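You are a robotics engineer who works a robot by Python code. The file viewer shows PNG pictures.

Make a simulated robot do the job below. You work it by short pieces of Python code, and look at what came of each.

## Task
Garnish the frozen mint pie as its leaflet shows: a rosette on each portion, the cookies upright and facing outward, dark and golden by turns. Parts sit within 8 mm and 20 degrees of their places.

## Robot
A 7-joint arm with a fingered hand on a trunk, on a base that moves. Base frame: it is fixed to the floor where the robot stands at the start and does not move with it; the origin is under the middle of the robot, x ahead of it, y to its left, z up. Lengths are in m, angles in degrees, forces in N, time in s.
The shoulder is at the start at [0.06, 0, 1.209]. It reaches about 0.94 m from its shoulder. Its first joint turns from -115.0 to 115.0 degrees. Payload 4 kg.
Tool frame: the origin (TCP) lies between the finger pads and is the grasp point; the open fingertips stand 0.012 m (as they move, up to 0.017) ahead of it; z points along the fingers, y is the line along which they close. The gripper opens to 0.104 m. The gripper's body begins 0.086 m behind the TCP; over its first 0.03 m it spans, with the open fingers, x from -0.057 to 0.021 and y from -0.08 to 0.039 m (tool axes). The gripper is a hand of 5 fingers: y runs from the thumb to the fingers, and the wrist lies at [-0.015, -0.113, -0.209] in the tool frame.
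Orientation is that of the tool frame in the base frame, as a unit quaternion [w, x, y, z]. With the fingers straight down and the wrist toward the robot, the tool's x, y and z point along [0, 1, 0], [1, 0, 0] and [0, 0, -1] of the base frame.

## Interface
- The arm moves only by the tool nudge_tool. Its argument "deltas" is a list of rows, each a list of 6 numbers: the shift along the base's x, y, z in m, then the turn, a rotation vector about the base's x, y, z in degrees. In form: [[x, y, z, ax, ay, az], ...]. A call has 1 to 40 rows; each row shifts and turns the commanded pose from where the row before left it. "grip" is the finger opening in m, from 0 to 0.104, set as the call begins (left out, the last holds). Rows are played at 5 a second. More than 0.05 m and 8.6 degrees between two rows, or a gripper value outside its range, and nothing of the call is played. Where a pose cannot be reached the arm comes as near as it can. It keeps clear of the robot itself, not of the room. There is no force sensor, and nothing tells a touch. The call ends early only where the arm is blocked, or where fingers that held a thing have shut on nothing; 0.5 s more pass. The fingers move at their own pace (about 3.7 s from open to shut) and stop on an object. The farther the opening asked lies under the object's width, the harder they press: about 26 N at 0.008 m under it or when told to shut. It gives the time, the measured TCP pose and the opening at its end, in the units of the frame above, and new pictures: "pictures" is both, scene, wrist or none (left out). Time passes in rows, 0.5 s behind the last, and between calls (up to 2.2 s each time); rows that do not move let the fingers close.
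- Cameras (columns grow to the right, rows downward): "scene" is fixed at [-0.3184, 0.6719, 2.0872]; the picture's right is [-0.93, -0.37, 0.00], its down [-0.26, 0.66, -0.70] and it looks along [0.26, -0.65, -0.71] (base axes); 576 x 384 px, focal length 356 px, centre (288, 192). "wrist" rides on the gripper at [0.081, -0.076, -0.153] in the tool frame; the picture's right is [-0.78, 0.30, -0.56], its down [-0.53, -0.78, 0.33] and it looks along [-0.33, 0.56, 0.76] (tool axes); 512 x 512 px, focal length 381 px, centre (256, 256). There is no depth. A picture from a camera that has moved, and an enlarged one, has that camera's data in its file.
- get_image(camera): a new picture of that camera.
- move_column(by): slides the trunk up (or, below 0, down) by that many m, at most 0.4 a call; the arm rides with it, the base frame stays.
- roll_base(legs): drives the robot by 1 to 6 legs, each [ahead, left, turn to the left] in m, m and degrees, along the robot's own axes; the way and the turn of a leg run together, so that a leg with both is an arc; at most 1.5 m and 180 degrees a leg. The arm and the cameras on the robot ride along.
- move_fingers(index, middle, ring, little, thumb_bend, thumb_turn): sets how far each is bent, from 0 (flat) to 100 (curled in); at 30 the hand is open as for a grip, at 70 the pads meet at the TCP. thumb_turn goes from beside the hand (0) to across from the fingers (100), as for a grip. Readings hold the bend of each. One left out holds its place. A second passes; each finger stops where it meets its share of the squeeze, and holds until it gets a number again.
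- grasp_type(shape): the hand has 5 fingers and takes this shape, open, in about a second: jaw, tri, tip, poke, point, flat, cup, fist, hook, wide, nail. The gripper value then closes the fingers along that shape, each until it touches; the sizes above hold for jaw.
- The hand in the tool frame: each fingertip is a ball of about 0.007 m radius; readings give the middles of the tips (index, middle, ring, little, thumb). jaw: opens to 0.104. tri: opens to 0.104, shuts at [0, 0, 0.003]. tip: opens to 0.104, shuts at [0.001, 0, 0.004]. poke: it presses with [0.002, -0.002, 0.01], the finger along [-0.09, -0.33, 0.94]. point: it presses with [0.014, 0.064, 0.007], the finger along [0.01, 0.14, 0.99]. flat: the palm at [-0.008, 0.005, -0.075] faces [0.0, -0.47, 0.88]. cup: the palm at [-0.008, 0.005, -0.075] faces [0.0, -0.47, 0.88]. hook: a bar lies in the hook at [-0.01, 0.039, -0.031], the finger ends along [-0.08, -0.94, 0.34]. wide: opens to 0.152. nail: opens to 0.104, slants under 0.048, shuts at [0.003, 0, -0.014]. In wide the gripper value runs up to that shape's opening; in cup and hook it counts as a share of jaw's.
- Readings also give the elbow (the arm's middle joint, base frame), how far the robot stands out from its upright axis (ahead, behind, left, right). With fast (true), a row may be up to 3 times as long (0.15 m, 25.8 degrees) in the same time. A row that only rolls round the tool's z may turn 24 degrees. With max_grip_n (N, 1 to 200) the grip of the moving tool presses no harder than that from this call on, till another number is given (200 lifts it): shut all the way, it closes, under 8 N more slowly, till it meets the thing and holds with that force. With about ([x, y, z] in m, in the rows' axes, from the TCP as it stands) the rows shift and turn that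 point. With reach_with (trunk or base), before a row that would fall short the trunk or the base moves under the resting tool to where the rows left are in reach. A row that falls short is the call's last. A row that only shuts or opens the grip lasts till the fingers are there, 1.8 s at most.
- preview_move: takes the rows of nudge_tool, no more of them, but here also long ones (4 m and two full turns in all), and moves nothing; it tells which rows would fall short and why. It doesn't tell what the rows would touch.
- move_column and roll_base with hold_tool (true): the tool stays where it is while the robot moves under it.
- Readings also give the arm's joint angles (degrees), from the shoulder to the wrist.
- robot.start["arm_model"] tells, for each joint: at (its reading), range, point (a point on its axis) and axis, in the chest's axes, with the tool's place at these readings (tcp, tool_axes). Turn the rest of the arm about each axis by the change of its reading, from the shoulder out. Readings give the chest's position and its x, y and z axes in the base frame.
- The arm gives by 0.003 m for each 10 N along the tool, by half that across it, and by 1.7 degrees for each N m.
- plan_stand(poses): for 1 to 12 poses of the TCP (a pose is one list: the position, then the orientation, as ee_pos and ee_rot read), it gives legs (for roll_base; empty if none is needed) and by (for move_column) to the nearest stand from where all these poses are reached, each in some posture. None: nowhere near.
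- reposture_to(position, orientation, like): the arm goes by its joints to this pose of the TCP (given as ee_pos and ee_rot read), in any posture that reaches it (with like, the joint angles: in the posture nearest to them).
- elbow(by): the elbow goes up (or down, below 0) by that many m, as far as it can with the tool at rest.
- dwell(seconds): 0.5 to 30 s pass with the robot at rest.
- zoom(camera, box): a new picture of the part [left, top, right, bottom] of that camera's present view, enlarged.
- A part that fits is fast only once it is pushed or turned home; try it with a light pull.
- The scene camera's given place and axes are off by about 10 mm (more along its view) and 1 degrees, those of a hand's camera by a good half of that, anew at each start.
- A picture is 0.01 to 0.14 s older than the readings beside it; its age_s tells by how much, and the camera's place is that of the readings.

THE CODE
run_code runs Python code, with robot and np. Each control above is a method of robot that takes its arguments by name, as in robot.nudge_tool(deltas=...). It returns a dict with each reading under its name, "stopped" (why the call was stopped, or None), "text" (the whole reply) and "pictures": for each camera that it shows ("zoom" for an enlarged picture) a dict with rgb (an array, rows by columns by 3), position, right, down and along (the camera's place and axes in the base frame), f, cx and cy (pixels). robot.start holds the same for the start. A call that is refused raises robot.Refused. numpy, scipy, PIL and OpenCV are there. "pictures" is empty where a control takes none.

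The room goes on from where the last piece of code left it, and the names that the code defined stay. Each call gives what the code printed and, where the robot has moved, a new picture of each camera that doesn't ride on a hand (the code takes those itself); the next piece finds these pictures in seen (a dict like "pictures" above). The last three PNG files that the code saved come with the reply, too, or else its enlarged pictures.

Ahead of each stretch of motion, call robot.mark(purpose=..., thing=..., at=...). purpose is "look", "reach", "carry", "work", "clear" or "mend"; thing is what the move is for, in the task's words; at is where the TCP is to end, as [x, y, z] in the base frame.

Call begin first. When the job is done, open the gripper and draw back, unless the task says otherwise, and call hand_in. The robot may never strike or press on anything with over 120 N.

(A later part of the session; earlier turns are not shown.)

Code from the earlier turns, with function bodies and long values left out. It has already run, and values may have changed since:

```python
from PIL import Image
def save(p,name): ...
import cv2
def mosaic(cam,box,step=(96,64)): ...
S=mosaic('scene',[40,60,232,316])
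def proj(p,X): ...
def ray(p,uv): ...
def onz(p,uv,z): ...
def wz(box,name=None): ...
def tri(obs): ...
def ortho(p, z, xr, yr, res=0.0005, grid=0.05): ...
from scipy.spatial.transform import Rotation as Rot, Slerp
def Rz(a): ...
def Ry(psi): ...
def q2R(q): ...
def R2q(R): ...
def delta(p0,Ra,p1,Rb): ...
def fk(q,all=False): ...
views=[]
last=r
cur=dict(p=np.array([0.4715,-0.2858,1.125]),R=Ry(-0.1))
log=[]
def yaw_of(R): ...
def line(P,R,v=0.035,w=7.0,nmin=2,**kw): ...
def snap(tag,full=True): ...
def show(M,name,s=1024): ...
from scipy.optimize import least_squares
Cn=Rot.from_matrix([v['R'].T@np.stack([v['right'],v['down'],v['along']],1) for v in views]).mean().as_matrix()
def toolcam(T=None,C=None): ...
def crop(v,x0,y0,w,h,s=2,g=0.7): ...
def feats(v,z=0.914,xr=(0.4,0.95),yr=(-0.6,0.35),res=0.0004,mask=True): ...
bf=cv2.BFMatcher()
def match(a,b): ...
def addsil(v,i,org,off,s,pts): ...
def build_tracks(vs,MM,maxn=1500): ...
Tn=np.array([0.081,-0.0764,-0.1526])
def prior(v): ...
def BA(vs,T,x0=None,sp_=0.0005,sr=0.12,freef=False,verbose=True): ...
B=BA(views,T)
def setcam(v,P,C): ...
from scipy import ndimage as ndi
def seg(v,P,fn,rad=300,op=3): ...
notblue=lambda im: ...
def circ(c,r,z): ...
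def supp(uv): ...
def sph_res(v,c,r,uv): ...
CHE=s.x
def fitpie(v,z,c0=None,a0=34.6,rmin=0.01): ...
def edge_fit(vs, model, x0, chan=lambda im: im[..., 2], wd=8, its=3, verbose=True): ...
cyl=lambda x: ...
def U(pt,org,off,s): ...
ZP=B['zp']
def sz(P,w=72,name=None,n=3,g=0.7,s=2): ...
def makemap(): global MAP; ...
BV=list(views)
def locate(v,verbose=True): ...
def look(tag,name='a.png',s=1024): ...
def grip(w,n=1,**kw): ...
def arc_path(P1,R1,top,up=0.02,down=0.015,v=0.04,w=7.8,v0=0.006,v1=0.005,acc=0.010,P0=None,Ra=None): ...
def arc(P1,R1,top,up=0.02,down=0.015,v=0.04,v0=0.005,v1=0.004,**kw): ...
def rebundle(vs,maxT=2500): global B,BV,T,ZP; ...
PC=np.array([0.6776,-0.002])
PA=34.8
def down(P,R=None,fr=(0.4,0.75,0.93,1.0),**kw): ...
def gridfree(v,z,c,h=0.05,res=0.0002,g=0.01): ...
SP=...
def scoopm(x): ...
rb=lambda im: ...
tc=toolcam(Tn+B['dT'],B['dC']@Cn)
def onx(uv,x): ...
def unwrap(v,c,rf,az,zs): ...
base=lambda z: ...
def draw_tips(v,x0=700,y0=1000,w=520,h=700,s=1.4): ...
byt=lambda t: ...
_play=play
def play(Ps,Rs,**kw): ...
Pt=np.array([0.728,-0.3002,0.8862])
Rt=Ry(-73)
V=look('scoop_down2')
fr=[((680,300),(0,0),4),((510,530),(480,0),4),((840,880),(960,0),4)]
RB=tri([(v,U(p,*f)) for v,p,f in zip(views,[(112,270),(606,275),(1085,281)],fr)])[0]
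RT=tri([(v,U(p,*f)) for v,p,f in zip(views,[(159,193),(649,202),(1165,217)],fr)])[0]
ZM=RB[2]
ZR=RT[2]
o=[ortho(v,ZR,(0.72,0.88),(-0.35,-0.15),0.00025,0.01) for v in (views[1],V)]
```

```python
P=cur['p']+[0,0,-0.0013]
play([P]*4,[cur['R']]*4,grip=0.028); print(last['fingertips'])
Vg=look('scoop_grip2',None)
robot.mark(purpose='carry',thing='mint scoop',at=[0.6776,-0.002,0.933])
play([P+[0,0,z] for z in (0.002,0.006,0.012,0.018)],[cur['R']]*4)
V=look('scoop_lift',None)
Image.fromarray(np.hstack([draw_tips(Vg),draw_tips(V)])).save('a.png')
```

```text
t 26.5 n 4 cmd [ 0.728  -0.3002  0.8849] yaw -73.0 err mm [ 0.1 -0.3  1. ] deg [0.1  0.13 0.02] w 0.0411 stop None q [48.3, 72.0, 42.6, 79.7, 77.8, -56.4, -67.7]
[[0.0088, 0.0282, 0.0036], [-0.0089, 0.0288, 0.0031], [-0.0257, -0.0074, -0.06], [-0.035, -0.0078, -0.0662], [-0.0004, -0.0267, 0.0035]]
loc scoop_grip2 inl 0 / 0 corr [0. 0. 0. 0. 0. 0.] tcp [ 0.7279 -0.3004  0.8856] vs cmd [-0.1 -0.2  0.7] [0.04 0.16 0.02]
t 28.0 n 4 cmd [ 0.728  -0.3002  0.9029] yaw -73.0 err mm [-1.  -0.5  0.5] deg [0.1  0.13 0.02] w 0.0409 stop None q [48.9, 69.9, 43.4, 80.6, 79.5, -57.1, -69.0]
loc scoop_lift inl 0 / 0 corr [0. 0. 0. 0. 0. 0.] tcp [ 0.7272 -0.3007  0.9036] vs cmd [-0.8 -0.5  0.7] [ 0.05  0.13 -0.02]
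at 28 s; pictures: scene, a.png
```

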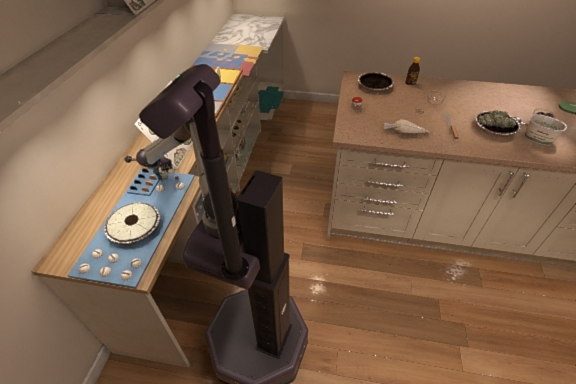

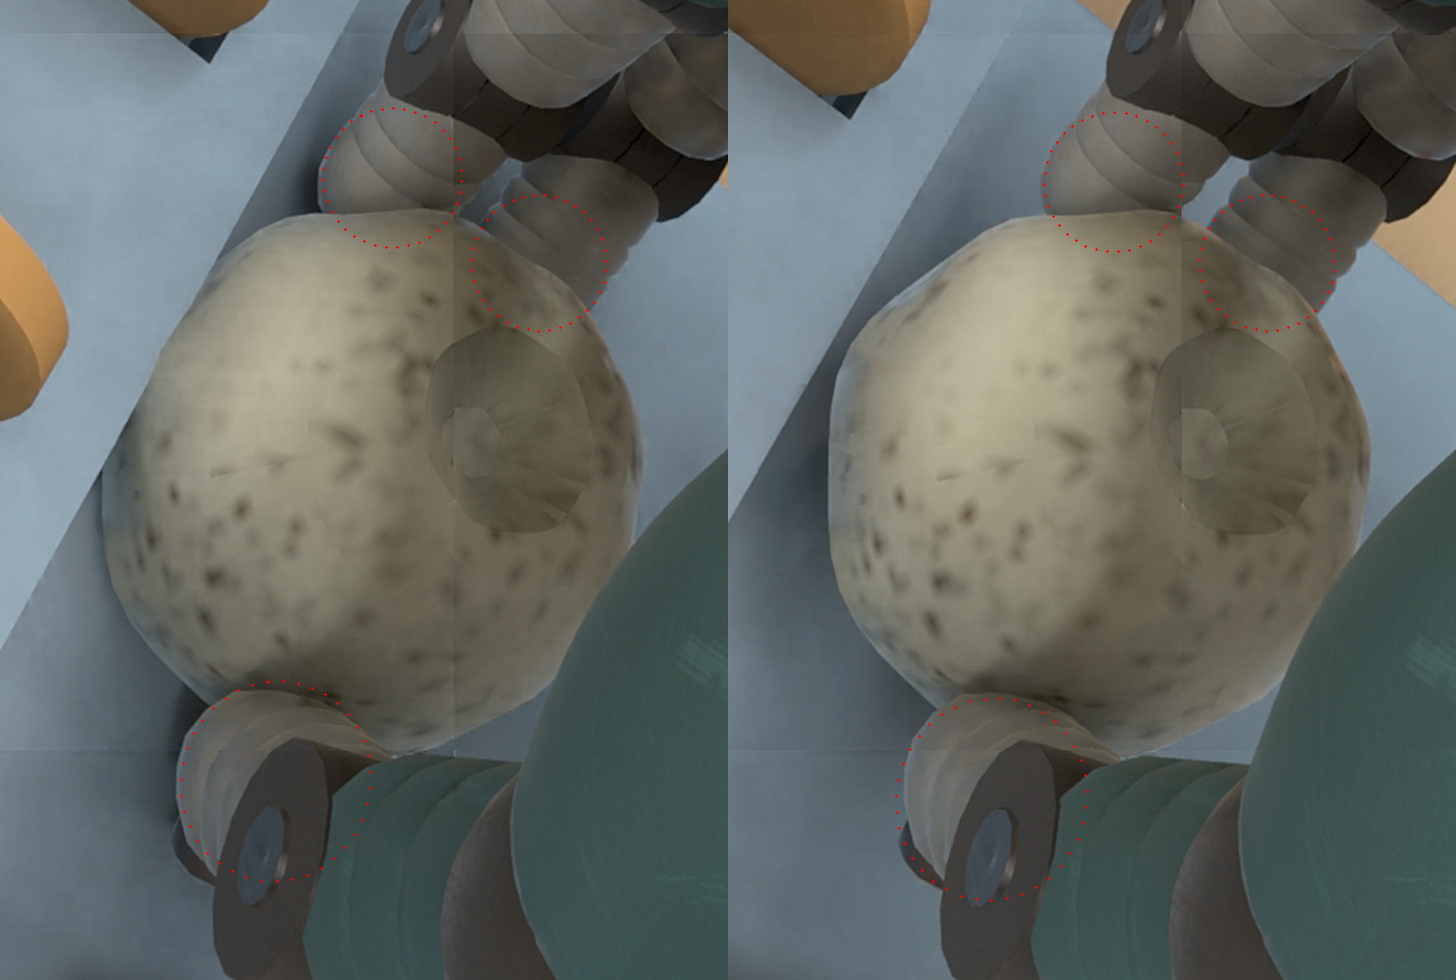

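```python
Vl=V
arc([0.6772,-0.002,0.945],Ry(-40),0.968,up=0.018,down=0.004,v=0.035,v0=0.006)
V=look('scoop_over2')
Image.fromarray(np.hstack([draw_tips(Vl),draw_tips(V)])).save('b.png')
Image.fromarray(gridfree(V,V['tp'][2]-0.0129+0.0295,PC,0.04,0.00012)).save('c.png')
```

```text
t 31.8 n 14 cmd [ 0.6772 -0.002   0.945 ] yaw -40.0 err mm [ 1.  -0.3  1. ] deg [0.17 0.46 0.05] w 0.0409 stop None q [33.6, 59.6, 53.6, 110.9, 70.9, -62.6, -56.9]
loc scoop_over2 inl 916 / 1005 corr [-0.11 -0.27 -0.77  0.04 -0.16  0.03] tcp [ 0.6779 -0.0034  0.9446] vs cmd [ 0.7 -1.4 -0.4] [0.22 0.21 0.01]
at 32 s; pictures: scene, a.png, b.png, c.png
```

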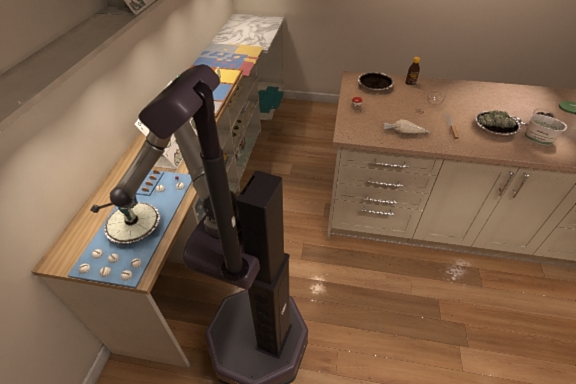

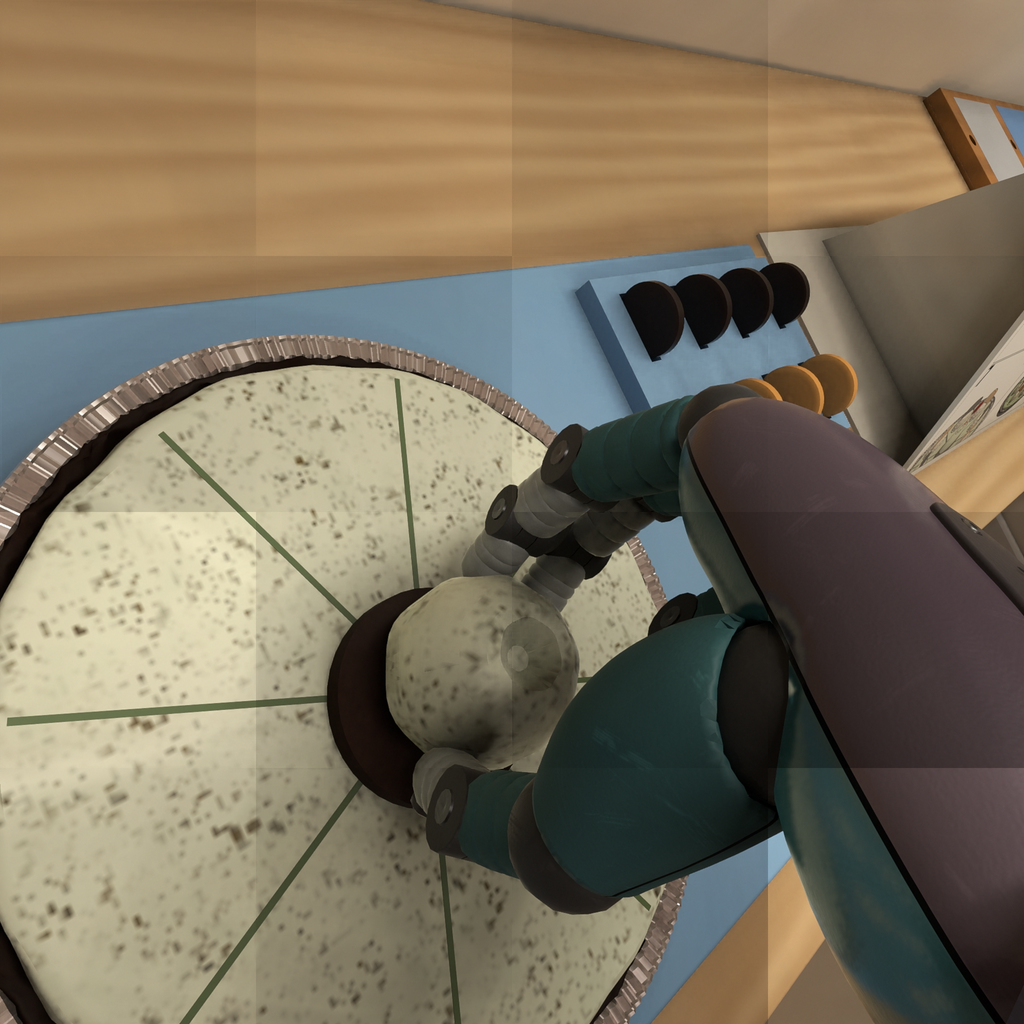

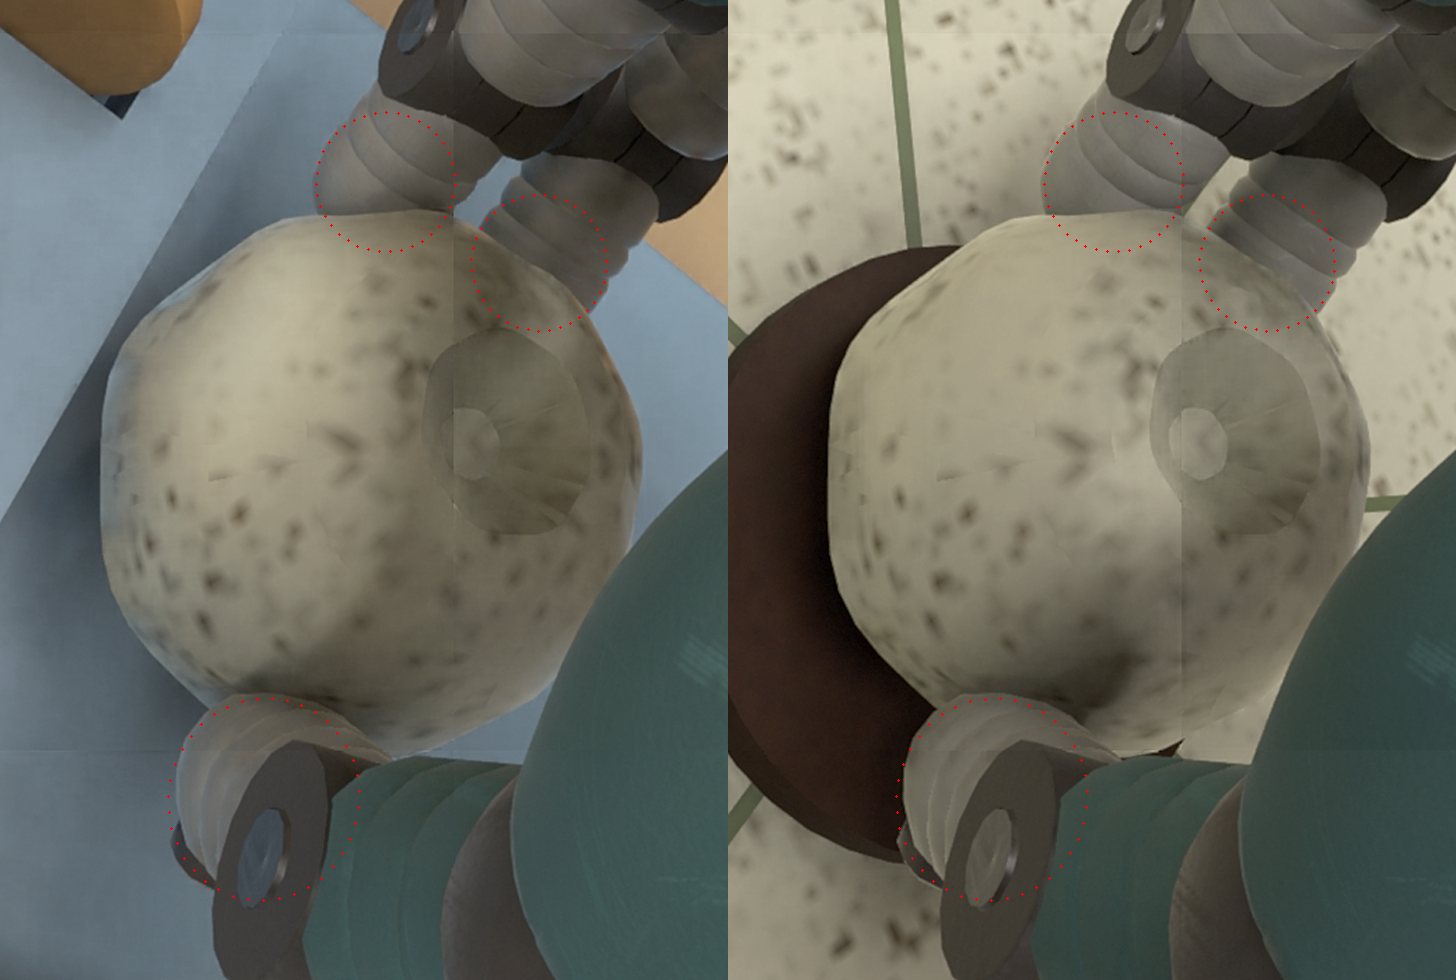

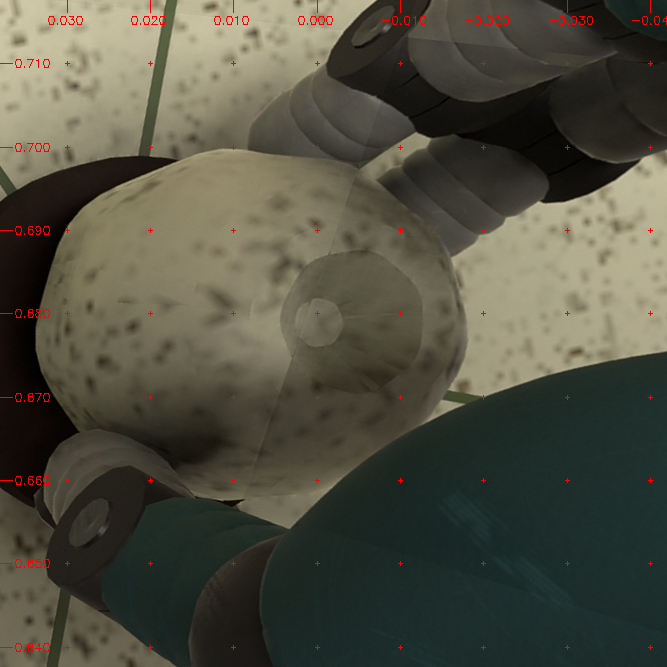

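```python
down([0.6769,-0.0006,0.9343],fr=(0.45,0.82,1.0))
V=look('scoop_set',None)
robot.mark(purpose='clear',thing='mint scoop',at=[0.678,-0.002,0.98])
grip(0.056)
V=look('scoop_rel')
rebundle([v for v in BV if v['tag']!='scoop_pre']+[byt('scoop_over2')])
for v in (views[2],byt('wafer_over'),byt('scoop_over2')): print(fitpie(v,ZP+0.0003))
```

```text
t 32.9 n 3 cmd [ 0.6769 -0.0006  0.9343] yaw -40.0 err mm [1.4 0.4 0.2] deg [ 0.21  0.35 -0.1 ] w 0.0409 stop None q [32.8, 60.9, 52.5, 110.7, 69.5, -62.6, -55.5]
loc scoop_set inl 842 / 915 corr [-0.89 -0.98 -0.18  0.07 -0.11  0.04] tcp [ 0.6771 -0.0021  0.9341] vs cmd [ 0.2 -1.5 -0.2] [ 0.23  0.19 -0.02]
t 34.4 n 1 cmd [ 0.6769 -0.0006  0.9343] yaw -40.0 err mm [ 1.5 -0.  -0.3] deg [ 0.21  0.35 -0.1 ] w 0.0561 stop None q [32.9, 60.9, 52.4, 110.7, 69.4, -62.5, -55.6]
[[0.0086, 0.0346, 0.0038], [-0.0089, 0.0348, 0.0041], [0.0006, -0.0365, 0.0035]]
loc scoop_rel inl 876 / 981 corr [-0.95 -1.03 -0.2   0.06 -0.11  0.06] tcp [ 0.6771 -0.0025  0.9335] vs cmd [ 0.2 -1.9 -0.8] [0.22 0.19 0.01]
x [ 0.1572  5.3234 -6.197   0.1299 -0.2474  0.5264 -0.3906  0.8055  0.      0.    ] 
sd [0.297  0.2421 0.4375 0.0579 0.0617 0.0883 0.1474 0.172  0.001  0.001 ] 
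med px 0.07255319853585696 sil 0.3549121170539879 plane [0.     0.     0.9136] cost 180.16194946715208
[[-0.1669  0.1018 -0.0649  0.0285  0.0665  0.0481]
 [ 0.4814 -0.4442 -0.1032 -0.0549  0.0179  0.087 ]
 [-0.5952  0.0699 -0.1267 -0.0209 -0.0081  0.0188]
 [ 0.0156  0.2836  0.7744 -0.0247  0.0112  0.0447]
 [-0.4589  0.1284 -0.4758 -0.0077 -0.0064 -0.0185]
 [ 0.8517 -0.0778  0.4491 -0.0054 -0.0534 -0.0162]
 [-0.1276 -0.0622 -0.453  -0.0136 -0.0428 -0.0049]]
(array([ 0.6777, -0.0019, 34.8016]), 106, np.float64(0.022231487027324637))
(array([ 0.6778, -0.0017, 34.8009]), 56, np.float64(0.015358739694158671))
(array([ 0.6779, -0.0017, 34.8123]), 53, np.float64(0.011241933578633971))
at 34 s; pictures: scene, a.png
```

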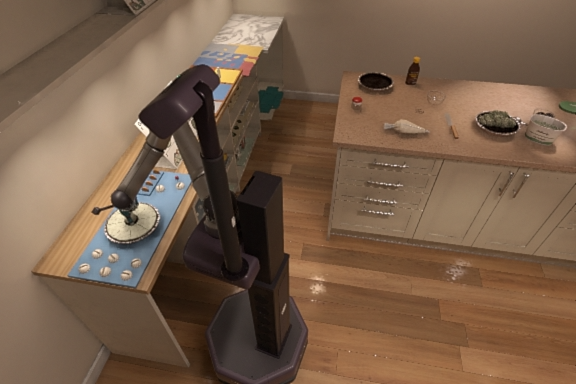

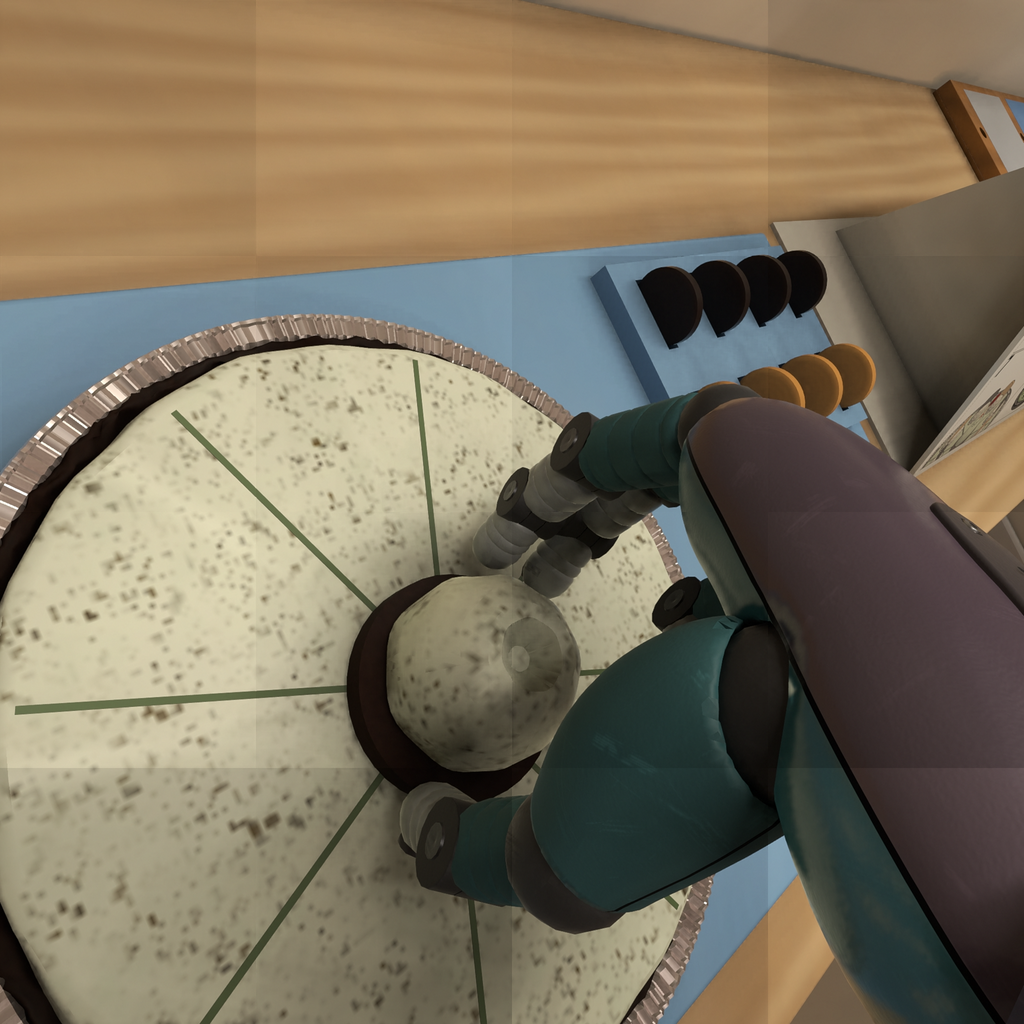

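```python
PC=np.array([0.6778,-0.0018]); RR=0.074
tc=toolcam(Tn+B['dT'],B['dC']@Cn)
S.setdefault('pr',S['position'].copy()); S.setdefault('Cr',Rot.from_matrix(np.stack([S['right'],S['down'],S['along']],1)).as_matrix())
S['F']=feats(S,mask=False)
uv=[];X=[]
for D,Xm in MAP:
    for a,b in bf.knnMatch(S['F'][1],D,k=2):
        if a.distance<220: uv.append(S['F'][0][a.queryIdx]);X.append(Xm[a.trainIdx])
uv=np.array(uv);X=np.array(X); ok=np.linalg.norm(proj(S,X)-uv,axis=1)<40; uv=uv[ok];X=X[ok]
def f(x,s):
    setcam(S,S['pr']+x[:3]*1e-3,Rot.from_rotvec(np.radians(x[3:])).as_matrix()@S['Cr']); e=proj(S,X)-uv; en=np.linalg.norm(e,axis=1,keepdims=True)+1e-9
    return np.r_[(e*np.sqrt(np.log1p(en**2/s**2))/en).ravel(),x[:3]/12,x[3:]/1]
x=np.zeros(6)
for s_ in (20,3,0.7): x=least_squares(f,x,args=(s_,)).x
f(x,1); en=np.linalg.norm(proj(S,X)-uv,axis=1); print(x,(en<1).sum(),len(en),((en<1)&(np.linalg.norm(X[:,:2]-PC,axis=1)>0.12)).sum())
def fixs(p):
    for k in('position','right','down','along'): p[k]=S[k].copy()
    return p
Image.fromarray(ortho(S,ZM+0.0203,(0.48,0.75),(0.12,0.30),0.00025,0.02)).save('a.png')
Image.fromarray(np.hstack([ortho(v,ZM+0.0203,(0.59,0.74),(-0.33,-0.20),0.00025,0.02) for v in (S,views[1],byt('scoop_over'))])).save('b.png')
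```

```text
[ 2.5508  3.2523  8.6506  0.2824 -0.1742 -0.3087] 357 581 0
at 34 s; pictures: a.png, b.png
```

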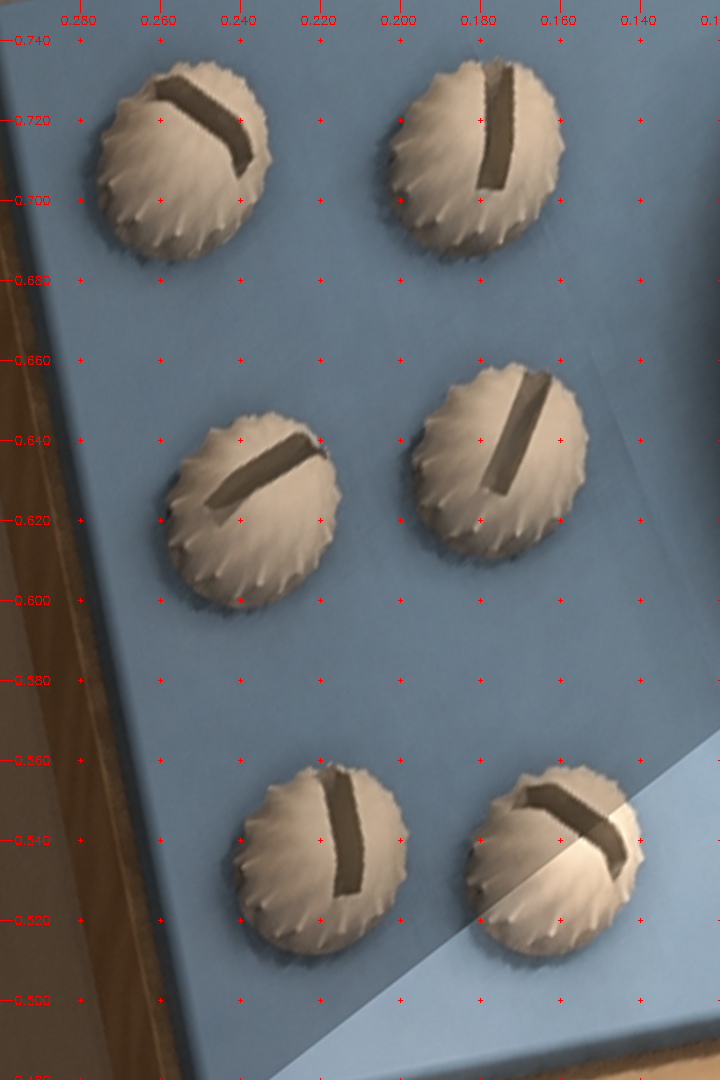

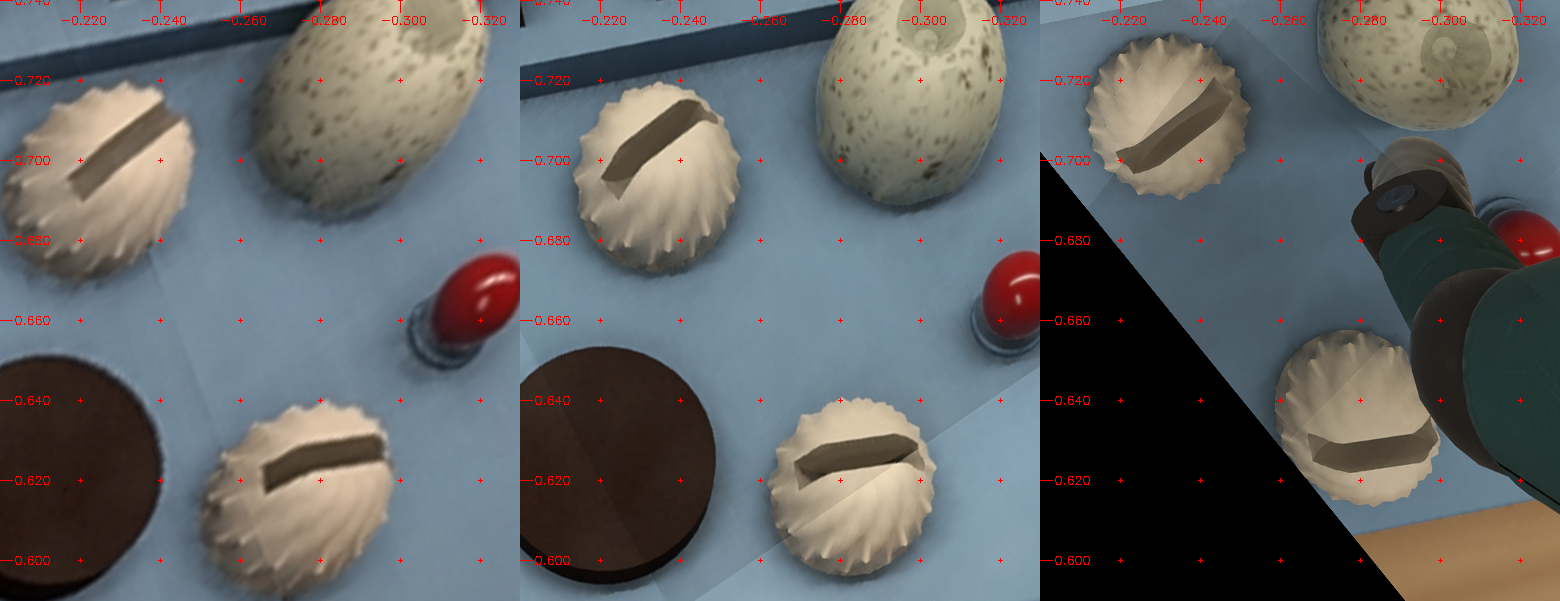

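```python
from scipy.optimize import minimize
SW=0.0038; SL=0.0159
def slot_outline(x,z0,off=0.0):
    s=np.linspace(-SL,SL,31); h=np.interp(abs(s),[0,0.0095,SL],[0.0203,0.0203,0.0146]); t=np.linspace(-SW,SW,12)
    L=np.vstack([np.c_[s,np.full(31,SW+off),h],np.c_[s,np.full(31,-SW-off),h],np.c_[np.full(12,SL+off),t,np.full(12,0.0146)],np.c_[np.full(12,-SL-off),t,np.full(12,0.0146)]])
    a=np.radians(x[2]);c,sn=np.cos(a),np.sin(a)
    return np.c_[x[0]+c*L[:,0]-sn*L[:,1],x[1]+sn*L[:,0]+c*L[:,1],z0+L[:,2]]
def samp(g,uv): return ndi.map_coordinates(g,[uv[...,1],uv[...,0]],order=1,mode='nearest')
def fitros(v,x0,z0,rng=0.004,arng=8):
    g=np.log(cv2.GaussianBlur(v['rgb'][...,0].astype(np.float32),(0,0),1)+5)
    def sc(x,offs): return np.mean([np.tanh((samp(g,proj(v,slot_outline(x,z0,o)))-samp(g,proj(v,slot_outline(x,z0,-o))))/0.25).mean() for o in offs])
    best=max(((sc((x0[0]+a,x0[1]+b,x0[2]+c),(0.0009,)),a,b,c) for a in np.arange(-rng,rng+1e-6,0.001) for b in np.arange(-rng,rng+1e-6,0.001) for c in np.arange(-arng,arng+1,4)))
    x1=np.array(x0)+best[1:]; k=np.array([1e-3,1e-3,3])
    s=minimize(lambda u:-sc(x1+u*k,(0.0003,0.0007)),np.zeros(3),method='Nelder-Mead',options=dict(initial_simplex=np.vstack([np.zeros(3),0.6*np.eye(3)]),xatol=0.02,fatol=1e-4))
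    return x1+s.x*k,-s.fun
def overlay(v,P3,c=None,half=None,size=400):
    uv=proj(v,P3); c=uv.mean(0) if c is None else proj(v,c); half=int(half or np.ptp(uv,axis=0).max()*1.0)
    M=np.array([[size/(2*half),0,size/2-c[0]*size/(2*half)],[0,size/(2*half),size/2-c[1]*size/(2*half)]])
    im=cv2.warpAffine(v['rgb'],M,(size,size),flags=cv2.INTER_CUBIC); im=(255*(im/255.)**0.7).astype(np.uint8)
    for u in uv@M[:,:2].T+M[:,2]: cv2.circle(im,(int(round(u[0])),int(round(u[1]))),1,(255,0,0),-1)
    return im
ROS={}; ims=[]
for n,v,x0 in [('A',S,(0.7215,0.247,50)),('B',S,(0.721,0.175,-3)),('C',S,(0.634,0.232,-57)),('D',S,(0.645,0.169,-22)),('E',S,(0.545,0.214,7)),('F',S,(0.546,0.156,55)),('G',byt('scoop_over'),(0.707,-0.235,-52)),('H',byt('scoop_over'),(0.627,-0.283,-80))]:
    x,s=fitros(v,x0,ZM); ROS[n]=x; print(n,x,s); ims.append(overlay(v,slot_outline(x,ZM),size=350))
print(fitros(views[1],ROS['G'],ZM),fitros(views[1],ROS['H'],ZM),fitros(byt('scoop_lift'),ROS['G'],ZM))
Image.fromarray(np.vstack([np.hstack(ims[:4]),np.hstack(ims[4:])])).save('a.png')
def hand_spheres(w):
    a=w/2+0.0075; S_=[]
    def seg_(p,q,r1,r2):
        for t in np.linspace(0,1,5): S_.append(np.r_[np.array(p)*(1-t)+np.array(q)*t,r1*(1-t)+r2*t])
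    for x,e in ((0.009,0.0),(-0.009,0.004)):
        tip=(x,a,0.004); dip=(x,a+0.008+e,-0.010+e); pip=(x,0.030+0.42*a+2.5*e,-0.034+e)
        seg_(tip,dip,0.007,0.008); seg_(dip,pip,0.008,0.009)
    tip=(0,-a-0.001,0.003); ip=(0,-0.021-0.66*a,-0.021); seg_(tip,ip,0.009,0.0105); seg_(ip,(0,-0.033-0.36*a,-0.05),0.0105,0.012)
    return np.array(S_)
def revolve(c,z0,prof):
    zz=np.arange(prof[0][0],prof[-1][0]+1e-9,0.0015); rr=np.interp(zz,*np.array(prof).T)
    return np.vstack([circ(c,r,z0+z)[::2] for z,r in zip(zz,rr)])
rosP=[(0,0.021),(0.009,0.021),(0.0146,0.0164),(0.0205,0.010)]
scoP=[(0,0.029),(0.008,0.029),(0.0081,0.023),(0.02,0.023),(0.028,0.02),(0.034,0.015),(0.0375,0.009)]
from scipy.spatial import cKDTree
def clearance(p,psi,w,cloud):
    H=hand_spheres(w); W=H[:,:3]@Ry(psi).T+p; return (cKDTree(cloud).query(W)[0]-H[:,3]).min()
ANG=[PA-22.5+45*k for k in range(8)]
def place_xy(k): a=np.radians(ANG[k]); return PC+RR*np.array([np.cos(a),np.sin(a)])
order=[4,3,5,2,6,1,7,0]; done=[]
psis=np.arange(-90,61,10); print('psi',psis)
for k in order:
    cl=np.vstack([revolve(PC,ZP,scoP)]+[revolve(place_xy(j),ZP,rosP) for j in done])
    print(k,round(ANG[k]),np.round([1e3*clearance(np.r_[place_xy(k),ZP+0.012],a,0.05,cl) for a in psis])); done.append(k)
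ex=np.array([np.cos(np.radians(11.3)),np.sin(np.radians(11.3))]); ey=np.array([ex[1],-ex[0]])
rack=np.array([np.r_[RT[:2]+a*ex+b*ey,z] for a in (0,0.005,0.01) for b in np.arange(0,0.166,0.002) for z in (ZR,ZR-0.003)])
for n in ROS:
    cl=np.vstack([revolve(ROS[m],ZM,rosP) for m in ROS if m!=n]+[rack,CHE[:3]+0.009*SP])
    print(n,round(ROS[n][2]),np.round([1e3*clearance(np.r_[ROS[n][:2],ZM+0.012],a,0.054,cl) for a in psis]))
```

```text
A [ 0.7224  0.2488 52.9023] 0.5755855441093445
B [ 0.7227  0.175  -2.4167] 0.544565737247467
C [  0.634    0.2325 -55.3397] 0.5606500506401062
D [  0.6463   0.1691 -21.2781] 0.5642619132995605
E [0.5454 0.214  9.9077] 0.5948803424835205
F [ 0.5458  0.1553 55.2981] 0.6210474967956543
G [  0.7071  -0.2344 -52.7566] 0.828131914138794
H [  0.6268  -0.2851 -82.3061] 0.7794946432113647
(array([  0.7069,  -0.235 , -51.6507]), np.float64(0.7636029720306396)) (array([  0.6268,  -0.2857, -81.1893]), np.float64(0.8008146286010742)) (array([  0.7059,  -0.235 , -51.7384]), np.float64(0.5873674154281616))
psi [-90 -80 -70 -60 -50 -40 -30 -20 -10   0  10  20  30  40  50  60]
4 192 [36. 38. 32. 26. 21. 15. 10.  6.  3.  2. -1. -4. -3.  1.  6. 11.]
3 147 [-7. -7. -4.  1.  2.  2. -3. -4. -1.  4.  9. 15. 13.  8.  2. -2.]
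5 237 [ 5. -0. -4. -7. -6. -4.  0.  5. 11. 17. 12.  8.  4.  2.  2. -2.]
2 102 [ 2. -1. -3. -3.  1.  6. 11. 16. 10.  5. -0. -4. -6. -6. -4. -0.]
6 282 [ 4.  2.  3.  5.  8.  2. -2. -5. -7. -6. -2.  2.  8. 14. 15. 10.]
1 57 [ 4.  9. 15. 13.  8.  2. -2. -5. -7. -6. -2.  2.  8.  5.  3.  2.]
7 327 [10. 15. 13.  9.  5.  3.  2.  4.  7.  5. -0. -4. -6. -6. -4. -0.]
0 12 [-7. -7. -4. -7. -6. -4.  0.  5.  7.  4.  2.  3.  5.  8.  2. -2.]
A 53 [ 4.  2.  3.  7. 13. 20. 27. 30. 26. 23. 22. 23. 26. 28. 21. 16.]
B -2 [ 7.  8. 11. 16. 21. 27. 21. 16. 12. 10. 10. 12. 16. 21. 15. 10.]
C -55 [-1. -2. -5. -4.  0.  5. 12. 18. 21. 21. 17. 15. 16. 20. 20. 14.]
D -21 [ 0. -1.  0.  3.  7. 13. 15. 11.  9.  7.  5.  4.  7. 12. 13.  8.]
E 10 [-6. -7. -7. -4.  1.  8. 14. 20. 22. 21. 18. 16. 17. 15.  9.  3.]
F 55 [-7. -6. -2.  3.  9. 15. 21. 27. 32. 31. 27. 21. 14.  8.  2. -2.]
G -53 [15. 16. 10.  4. -1. -5. -6. -6. -7. -6. -6. -6. -6. -6. -6. -6.]
H -82 [22. 16. 10.  7.  7.  3.  1.  5. 11. 18. 26. 25. 22. 20. 21. 24.]
at 34 s; pictures: a.png
```

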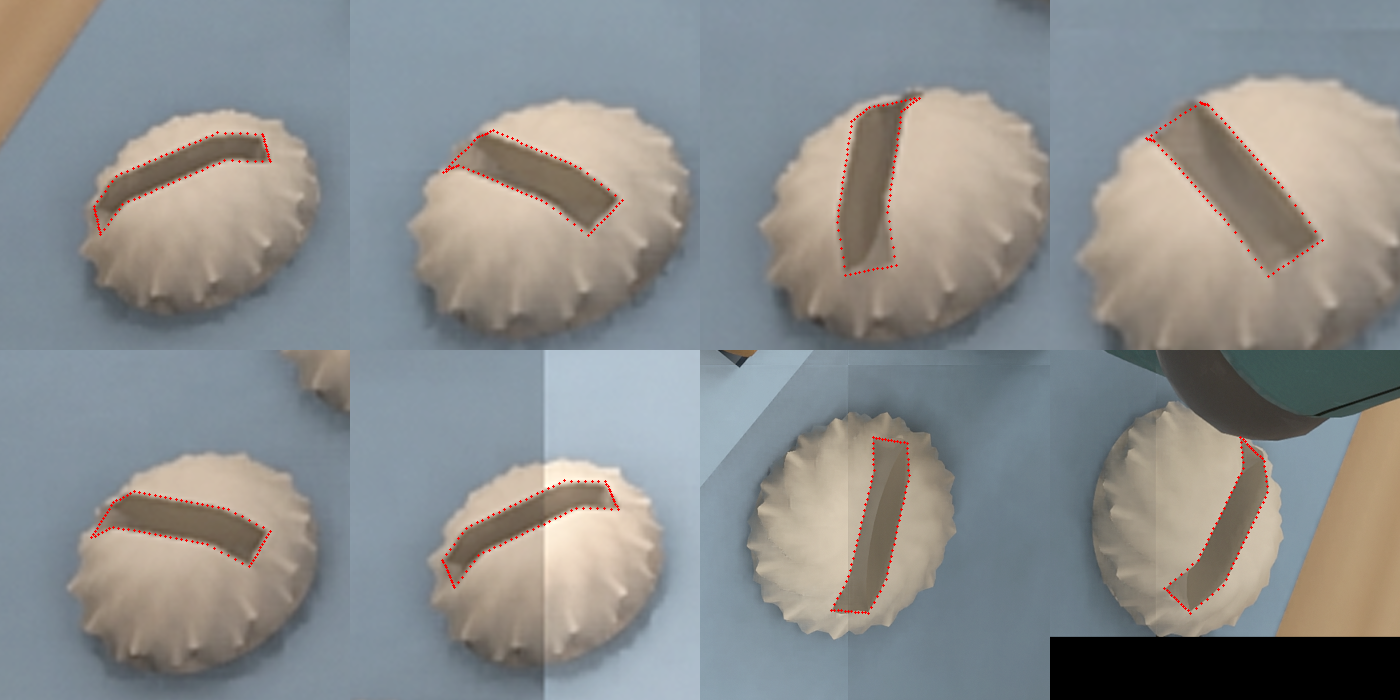

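```python
PLAN=[('C',4,-55),('F',3,53),('B',5,-57),('E',2,55),('D',6,-57),('H',7,25),('G',1,58),('A',0,-22)]
def wrap(a,lo=-100): return (a-lo)%180+lo
def refit(v,names,z0=None,store=True,rng=0.004):
    ims=[]
    for n in names:
        z=ZM if z0 is None else z0; x0=ROS[n]
        uv=proj(v,slot_outline(x0,z))
        if uv.min()<15 or uv.max()>2030 or ((np.r_[x0[:2],z]-v['position'])@v['along'])<0.05: continue
        x,s=fitros(v,x0,z,rng=rng); print(n,x,round(s,2),'d',((x-x0)*[1e3,1e3,1]).round(1))
        if s>0.45 and store: ROS[n]=x
        ims.append(overlay(v,slot_outline(x,z),size=330))
    return ims
def sheet(ims,name='b.png',nc=4):
    if not ims: return
    ims=ims+[np.zeros_like(ims[0])]*(-len(ims)%nc if len(ims)>nc else 0)
    Image.fromarray(np.vstack([np.hstack(ims[i:i+nc]) for i in range(0,len(ims),nc)])).save(name)
n,k,o=PLAN[0]; psi=wrap(ROS[n][2]+90+o); print(psi)
robot.mark(purpose='reach',thing='rosette',at=[*ROS[n][:2],ZM+0.012])
arc(np.r_[ROS[n][:2],ZM+0.045],Ry(psi),0.98,up=0.03,down=0.004)
V=look('C_pre'); sheet(refit(V,'ABCDEF'))
```

```text
-20.339724493989706
t 37.5 n 13 cmd [0.634  0.2325 0.918 ] yaw -20.3 err mm [1.4 0.8 0.4] deg [-0.13  0.19  0.14] w 0.0559 stop None q [3.9, 68.0, 55.5, 104.9, 69.6, -70.8, -53.0]
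loc C_pre inl 1 / 10 corr [0. 0. 0. 0. 0. 0.] tcp [0.6356 0.2329 0.9184] vs cmd [1.6 0.5 0.4] [-0.12  0.16  0.08]
A [ 0.7217  0.2491 52.7139] 0.81 d [-0.6  0.3 -0.2]
B [0.7268 0.1775 4.6809] 0.19 d [4.1 2.4 7.1]
C [  0.6335   0.232  -57.7317] 0.87 d [-0.5 -0.5 -2.4]
D [  0.6438   0.1666 -28.96  ] 0.17 d [-2.5 -2.5 -7.7]
at 37 s; pictures: scene, a.png, b.png
```

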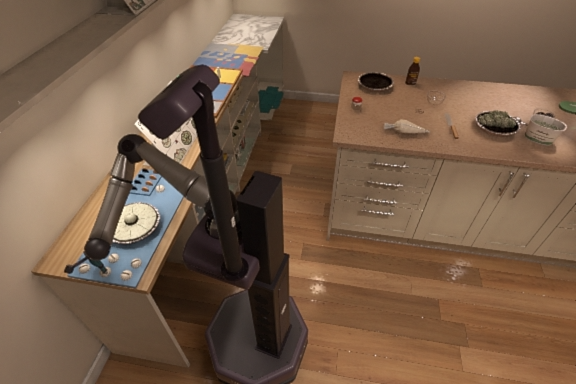

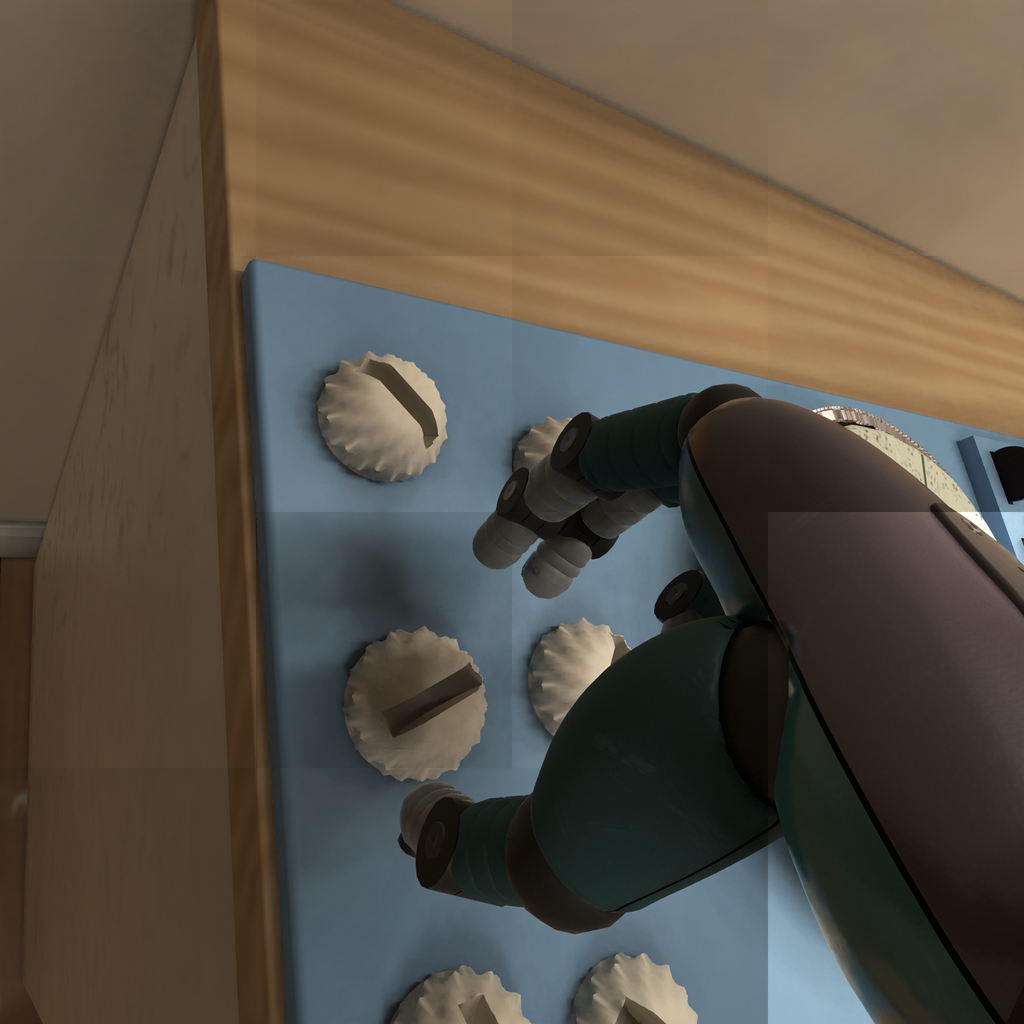

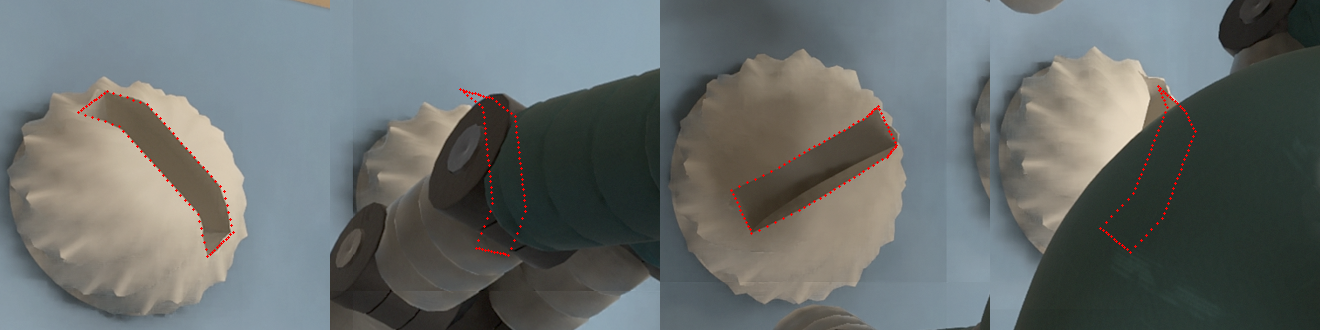

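```python
down([ROS['C'][0]-0.0008,ROS['C'][1],ZM+0.0114],Ry(-21),fr=(0.25,0.58,0.84,0.96,1.0))
V0=look('C_down',None); ims=refit(V0,'C',store=False)
grip(0.026)
Vg=look('C_grip',None); ims+=refit(Vg,'C',store=False)
robot.mark(purpose='carry',thing='rosette',at=[*place_xy(4),ZP+0.012])
P=cur['p'].copy(); play([P+[0,0,z] for z in (0.002,0.006,0.012,0.018)],[cur['R']]*4)
V=look('C_lift',None)
Image.fromarray(np.hstack([draw_tips(Vg),draw_tips(V)])).save('a.png')
```

```text
t 38.9 n 5 cmd [0.6327 0.232  0.8844] yaw -21.0 err mm [ 1.2  0.6 -1.1] deg [-0.13  0.19  0.22] w 0.0559 stop None q [2.1, 71.8, 52.2, 103.5, 66.2, -70.0, -49.7]
loc C_down inl 417 / 450 corr [ 0.45 -0.51  0.97  0.    0.06  0.01] tcp [0.6338 0.2319 0.8848] vs cmd [ 1.1 -0.1  0.5] [-0.07  0.22  0.23]
C [  0.6338   0.232  -57.8663] 0.85 d [ 0.3  0.  -0.1]
t 40.1 n 1 cmd [0.6327 0.232  0.8844] yaw -21.0 err mm [ 1.2  0.6 -1.1] deg [-0.13  0.19  0.22] w 0.0364 stop None q [2.1, 71.8, 52.2, 103.5, 66.1, -70.0, -49.7]
[[0.009, 0.0239, 0.0037], [-0.0081, 0.0246, 0.0039], [0.0002, -0.0269, 0.003]]
loc C_grip inl 347 / 366 corr [ 0.44 -0.39  0.93 -0.01  0.04  0.02] tcp [0.6338 0.232  0.8848] vs cmd [ 1.1 -0.   0.4] [-0.09  0.2   0.23]
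C [  0.6339   0.2317 -57.3067] 0.81 d [ 0.4 -0.3  0.4]
t 41.4 n 4 cmd [0.6327 0.232  0.9024] yaw -21.0 err mm [0.9 0.4 1. ] deg [-0.16  0.03  0.22] w 0.036 stop None q [2.9, 69.4, 53.6, 104.5, 68.3, -70.4, -51.0]
loc C_lift inl 204 / 215 corr [-0.2  -0.21 -0.15  0.03  0.03  0.07] tcp [0.6336 0.232  0.9035] vs cmd [ 0.9 -0.   1.1] [-0.07  0.06  0.25]
at 41 s; pictures: scene, a.png
```

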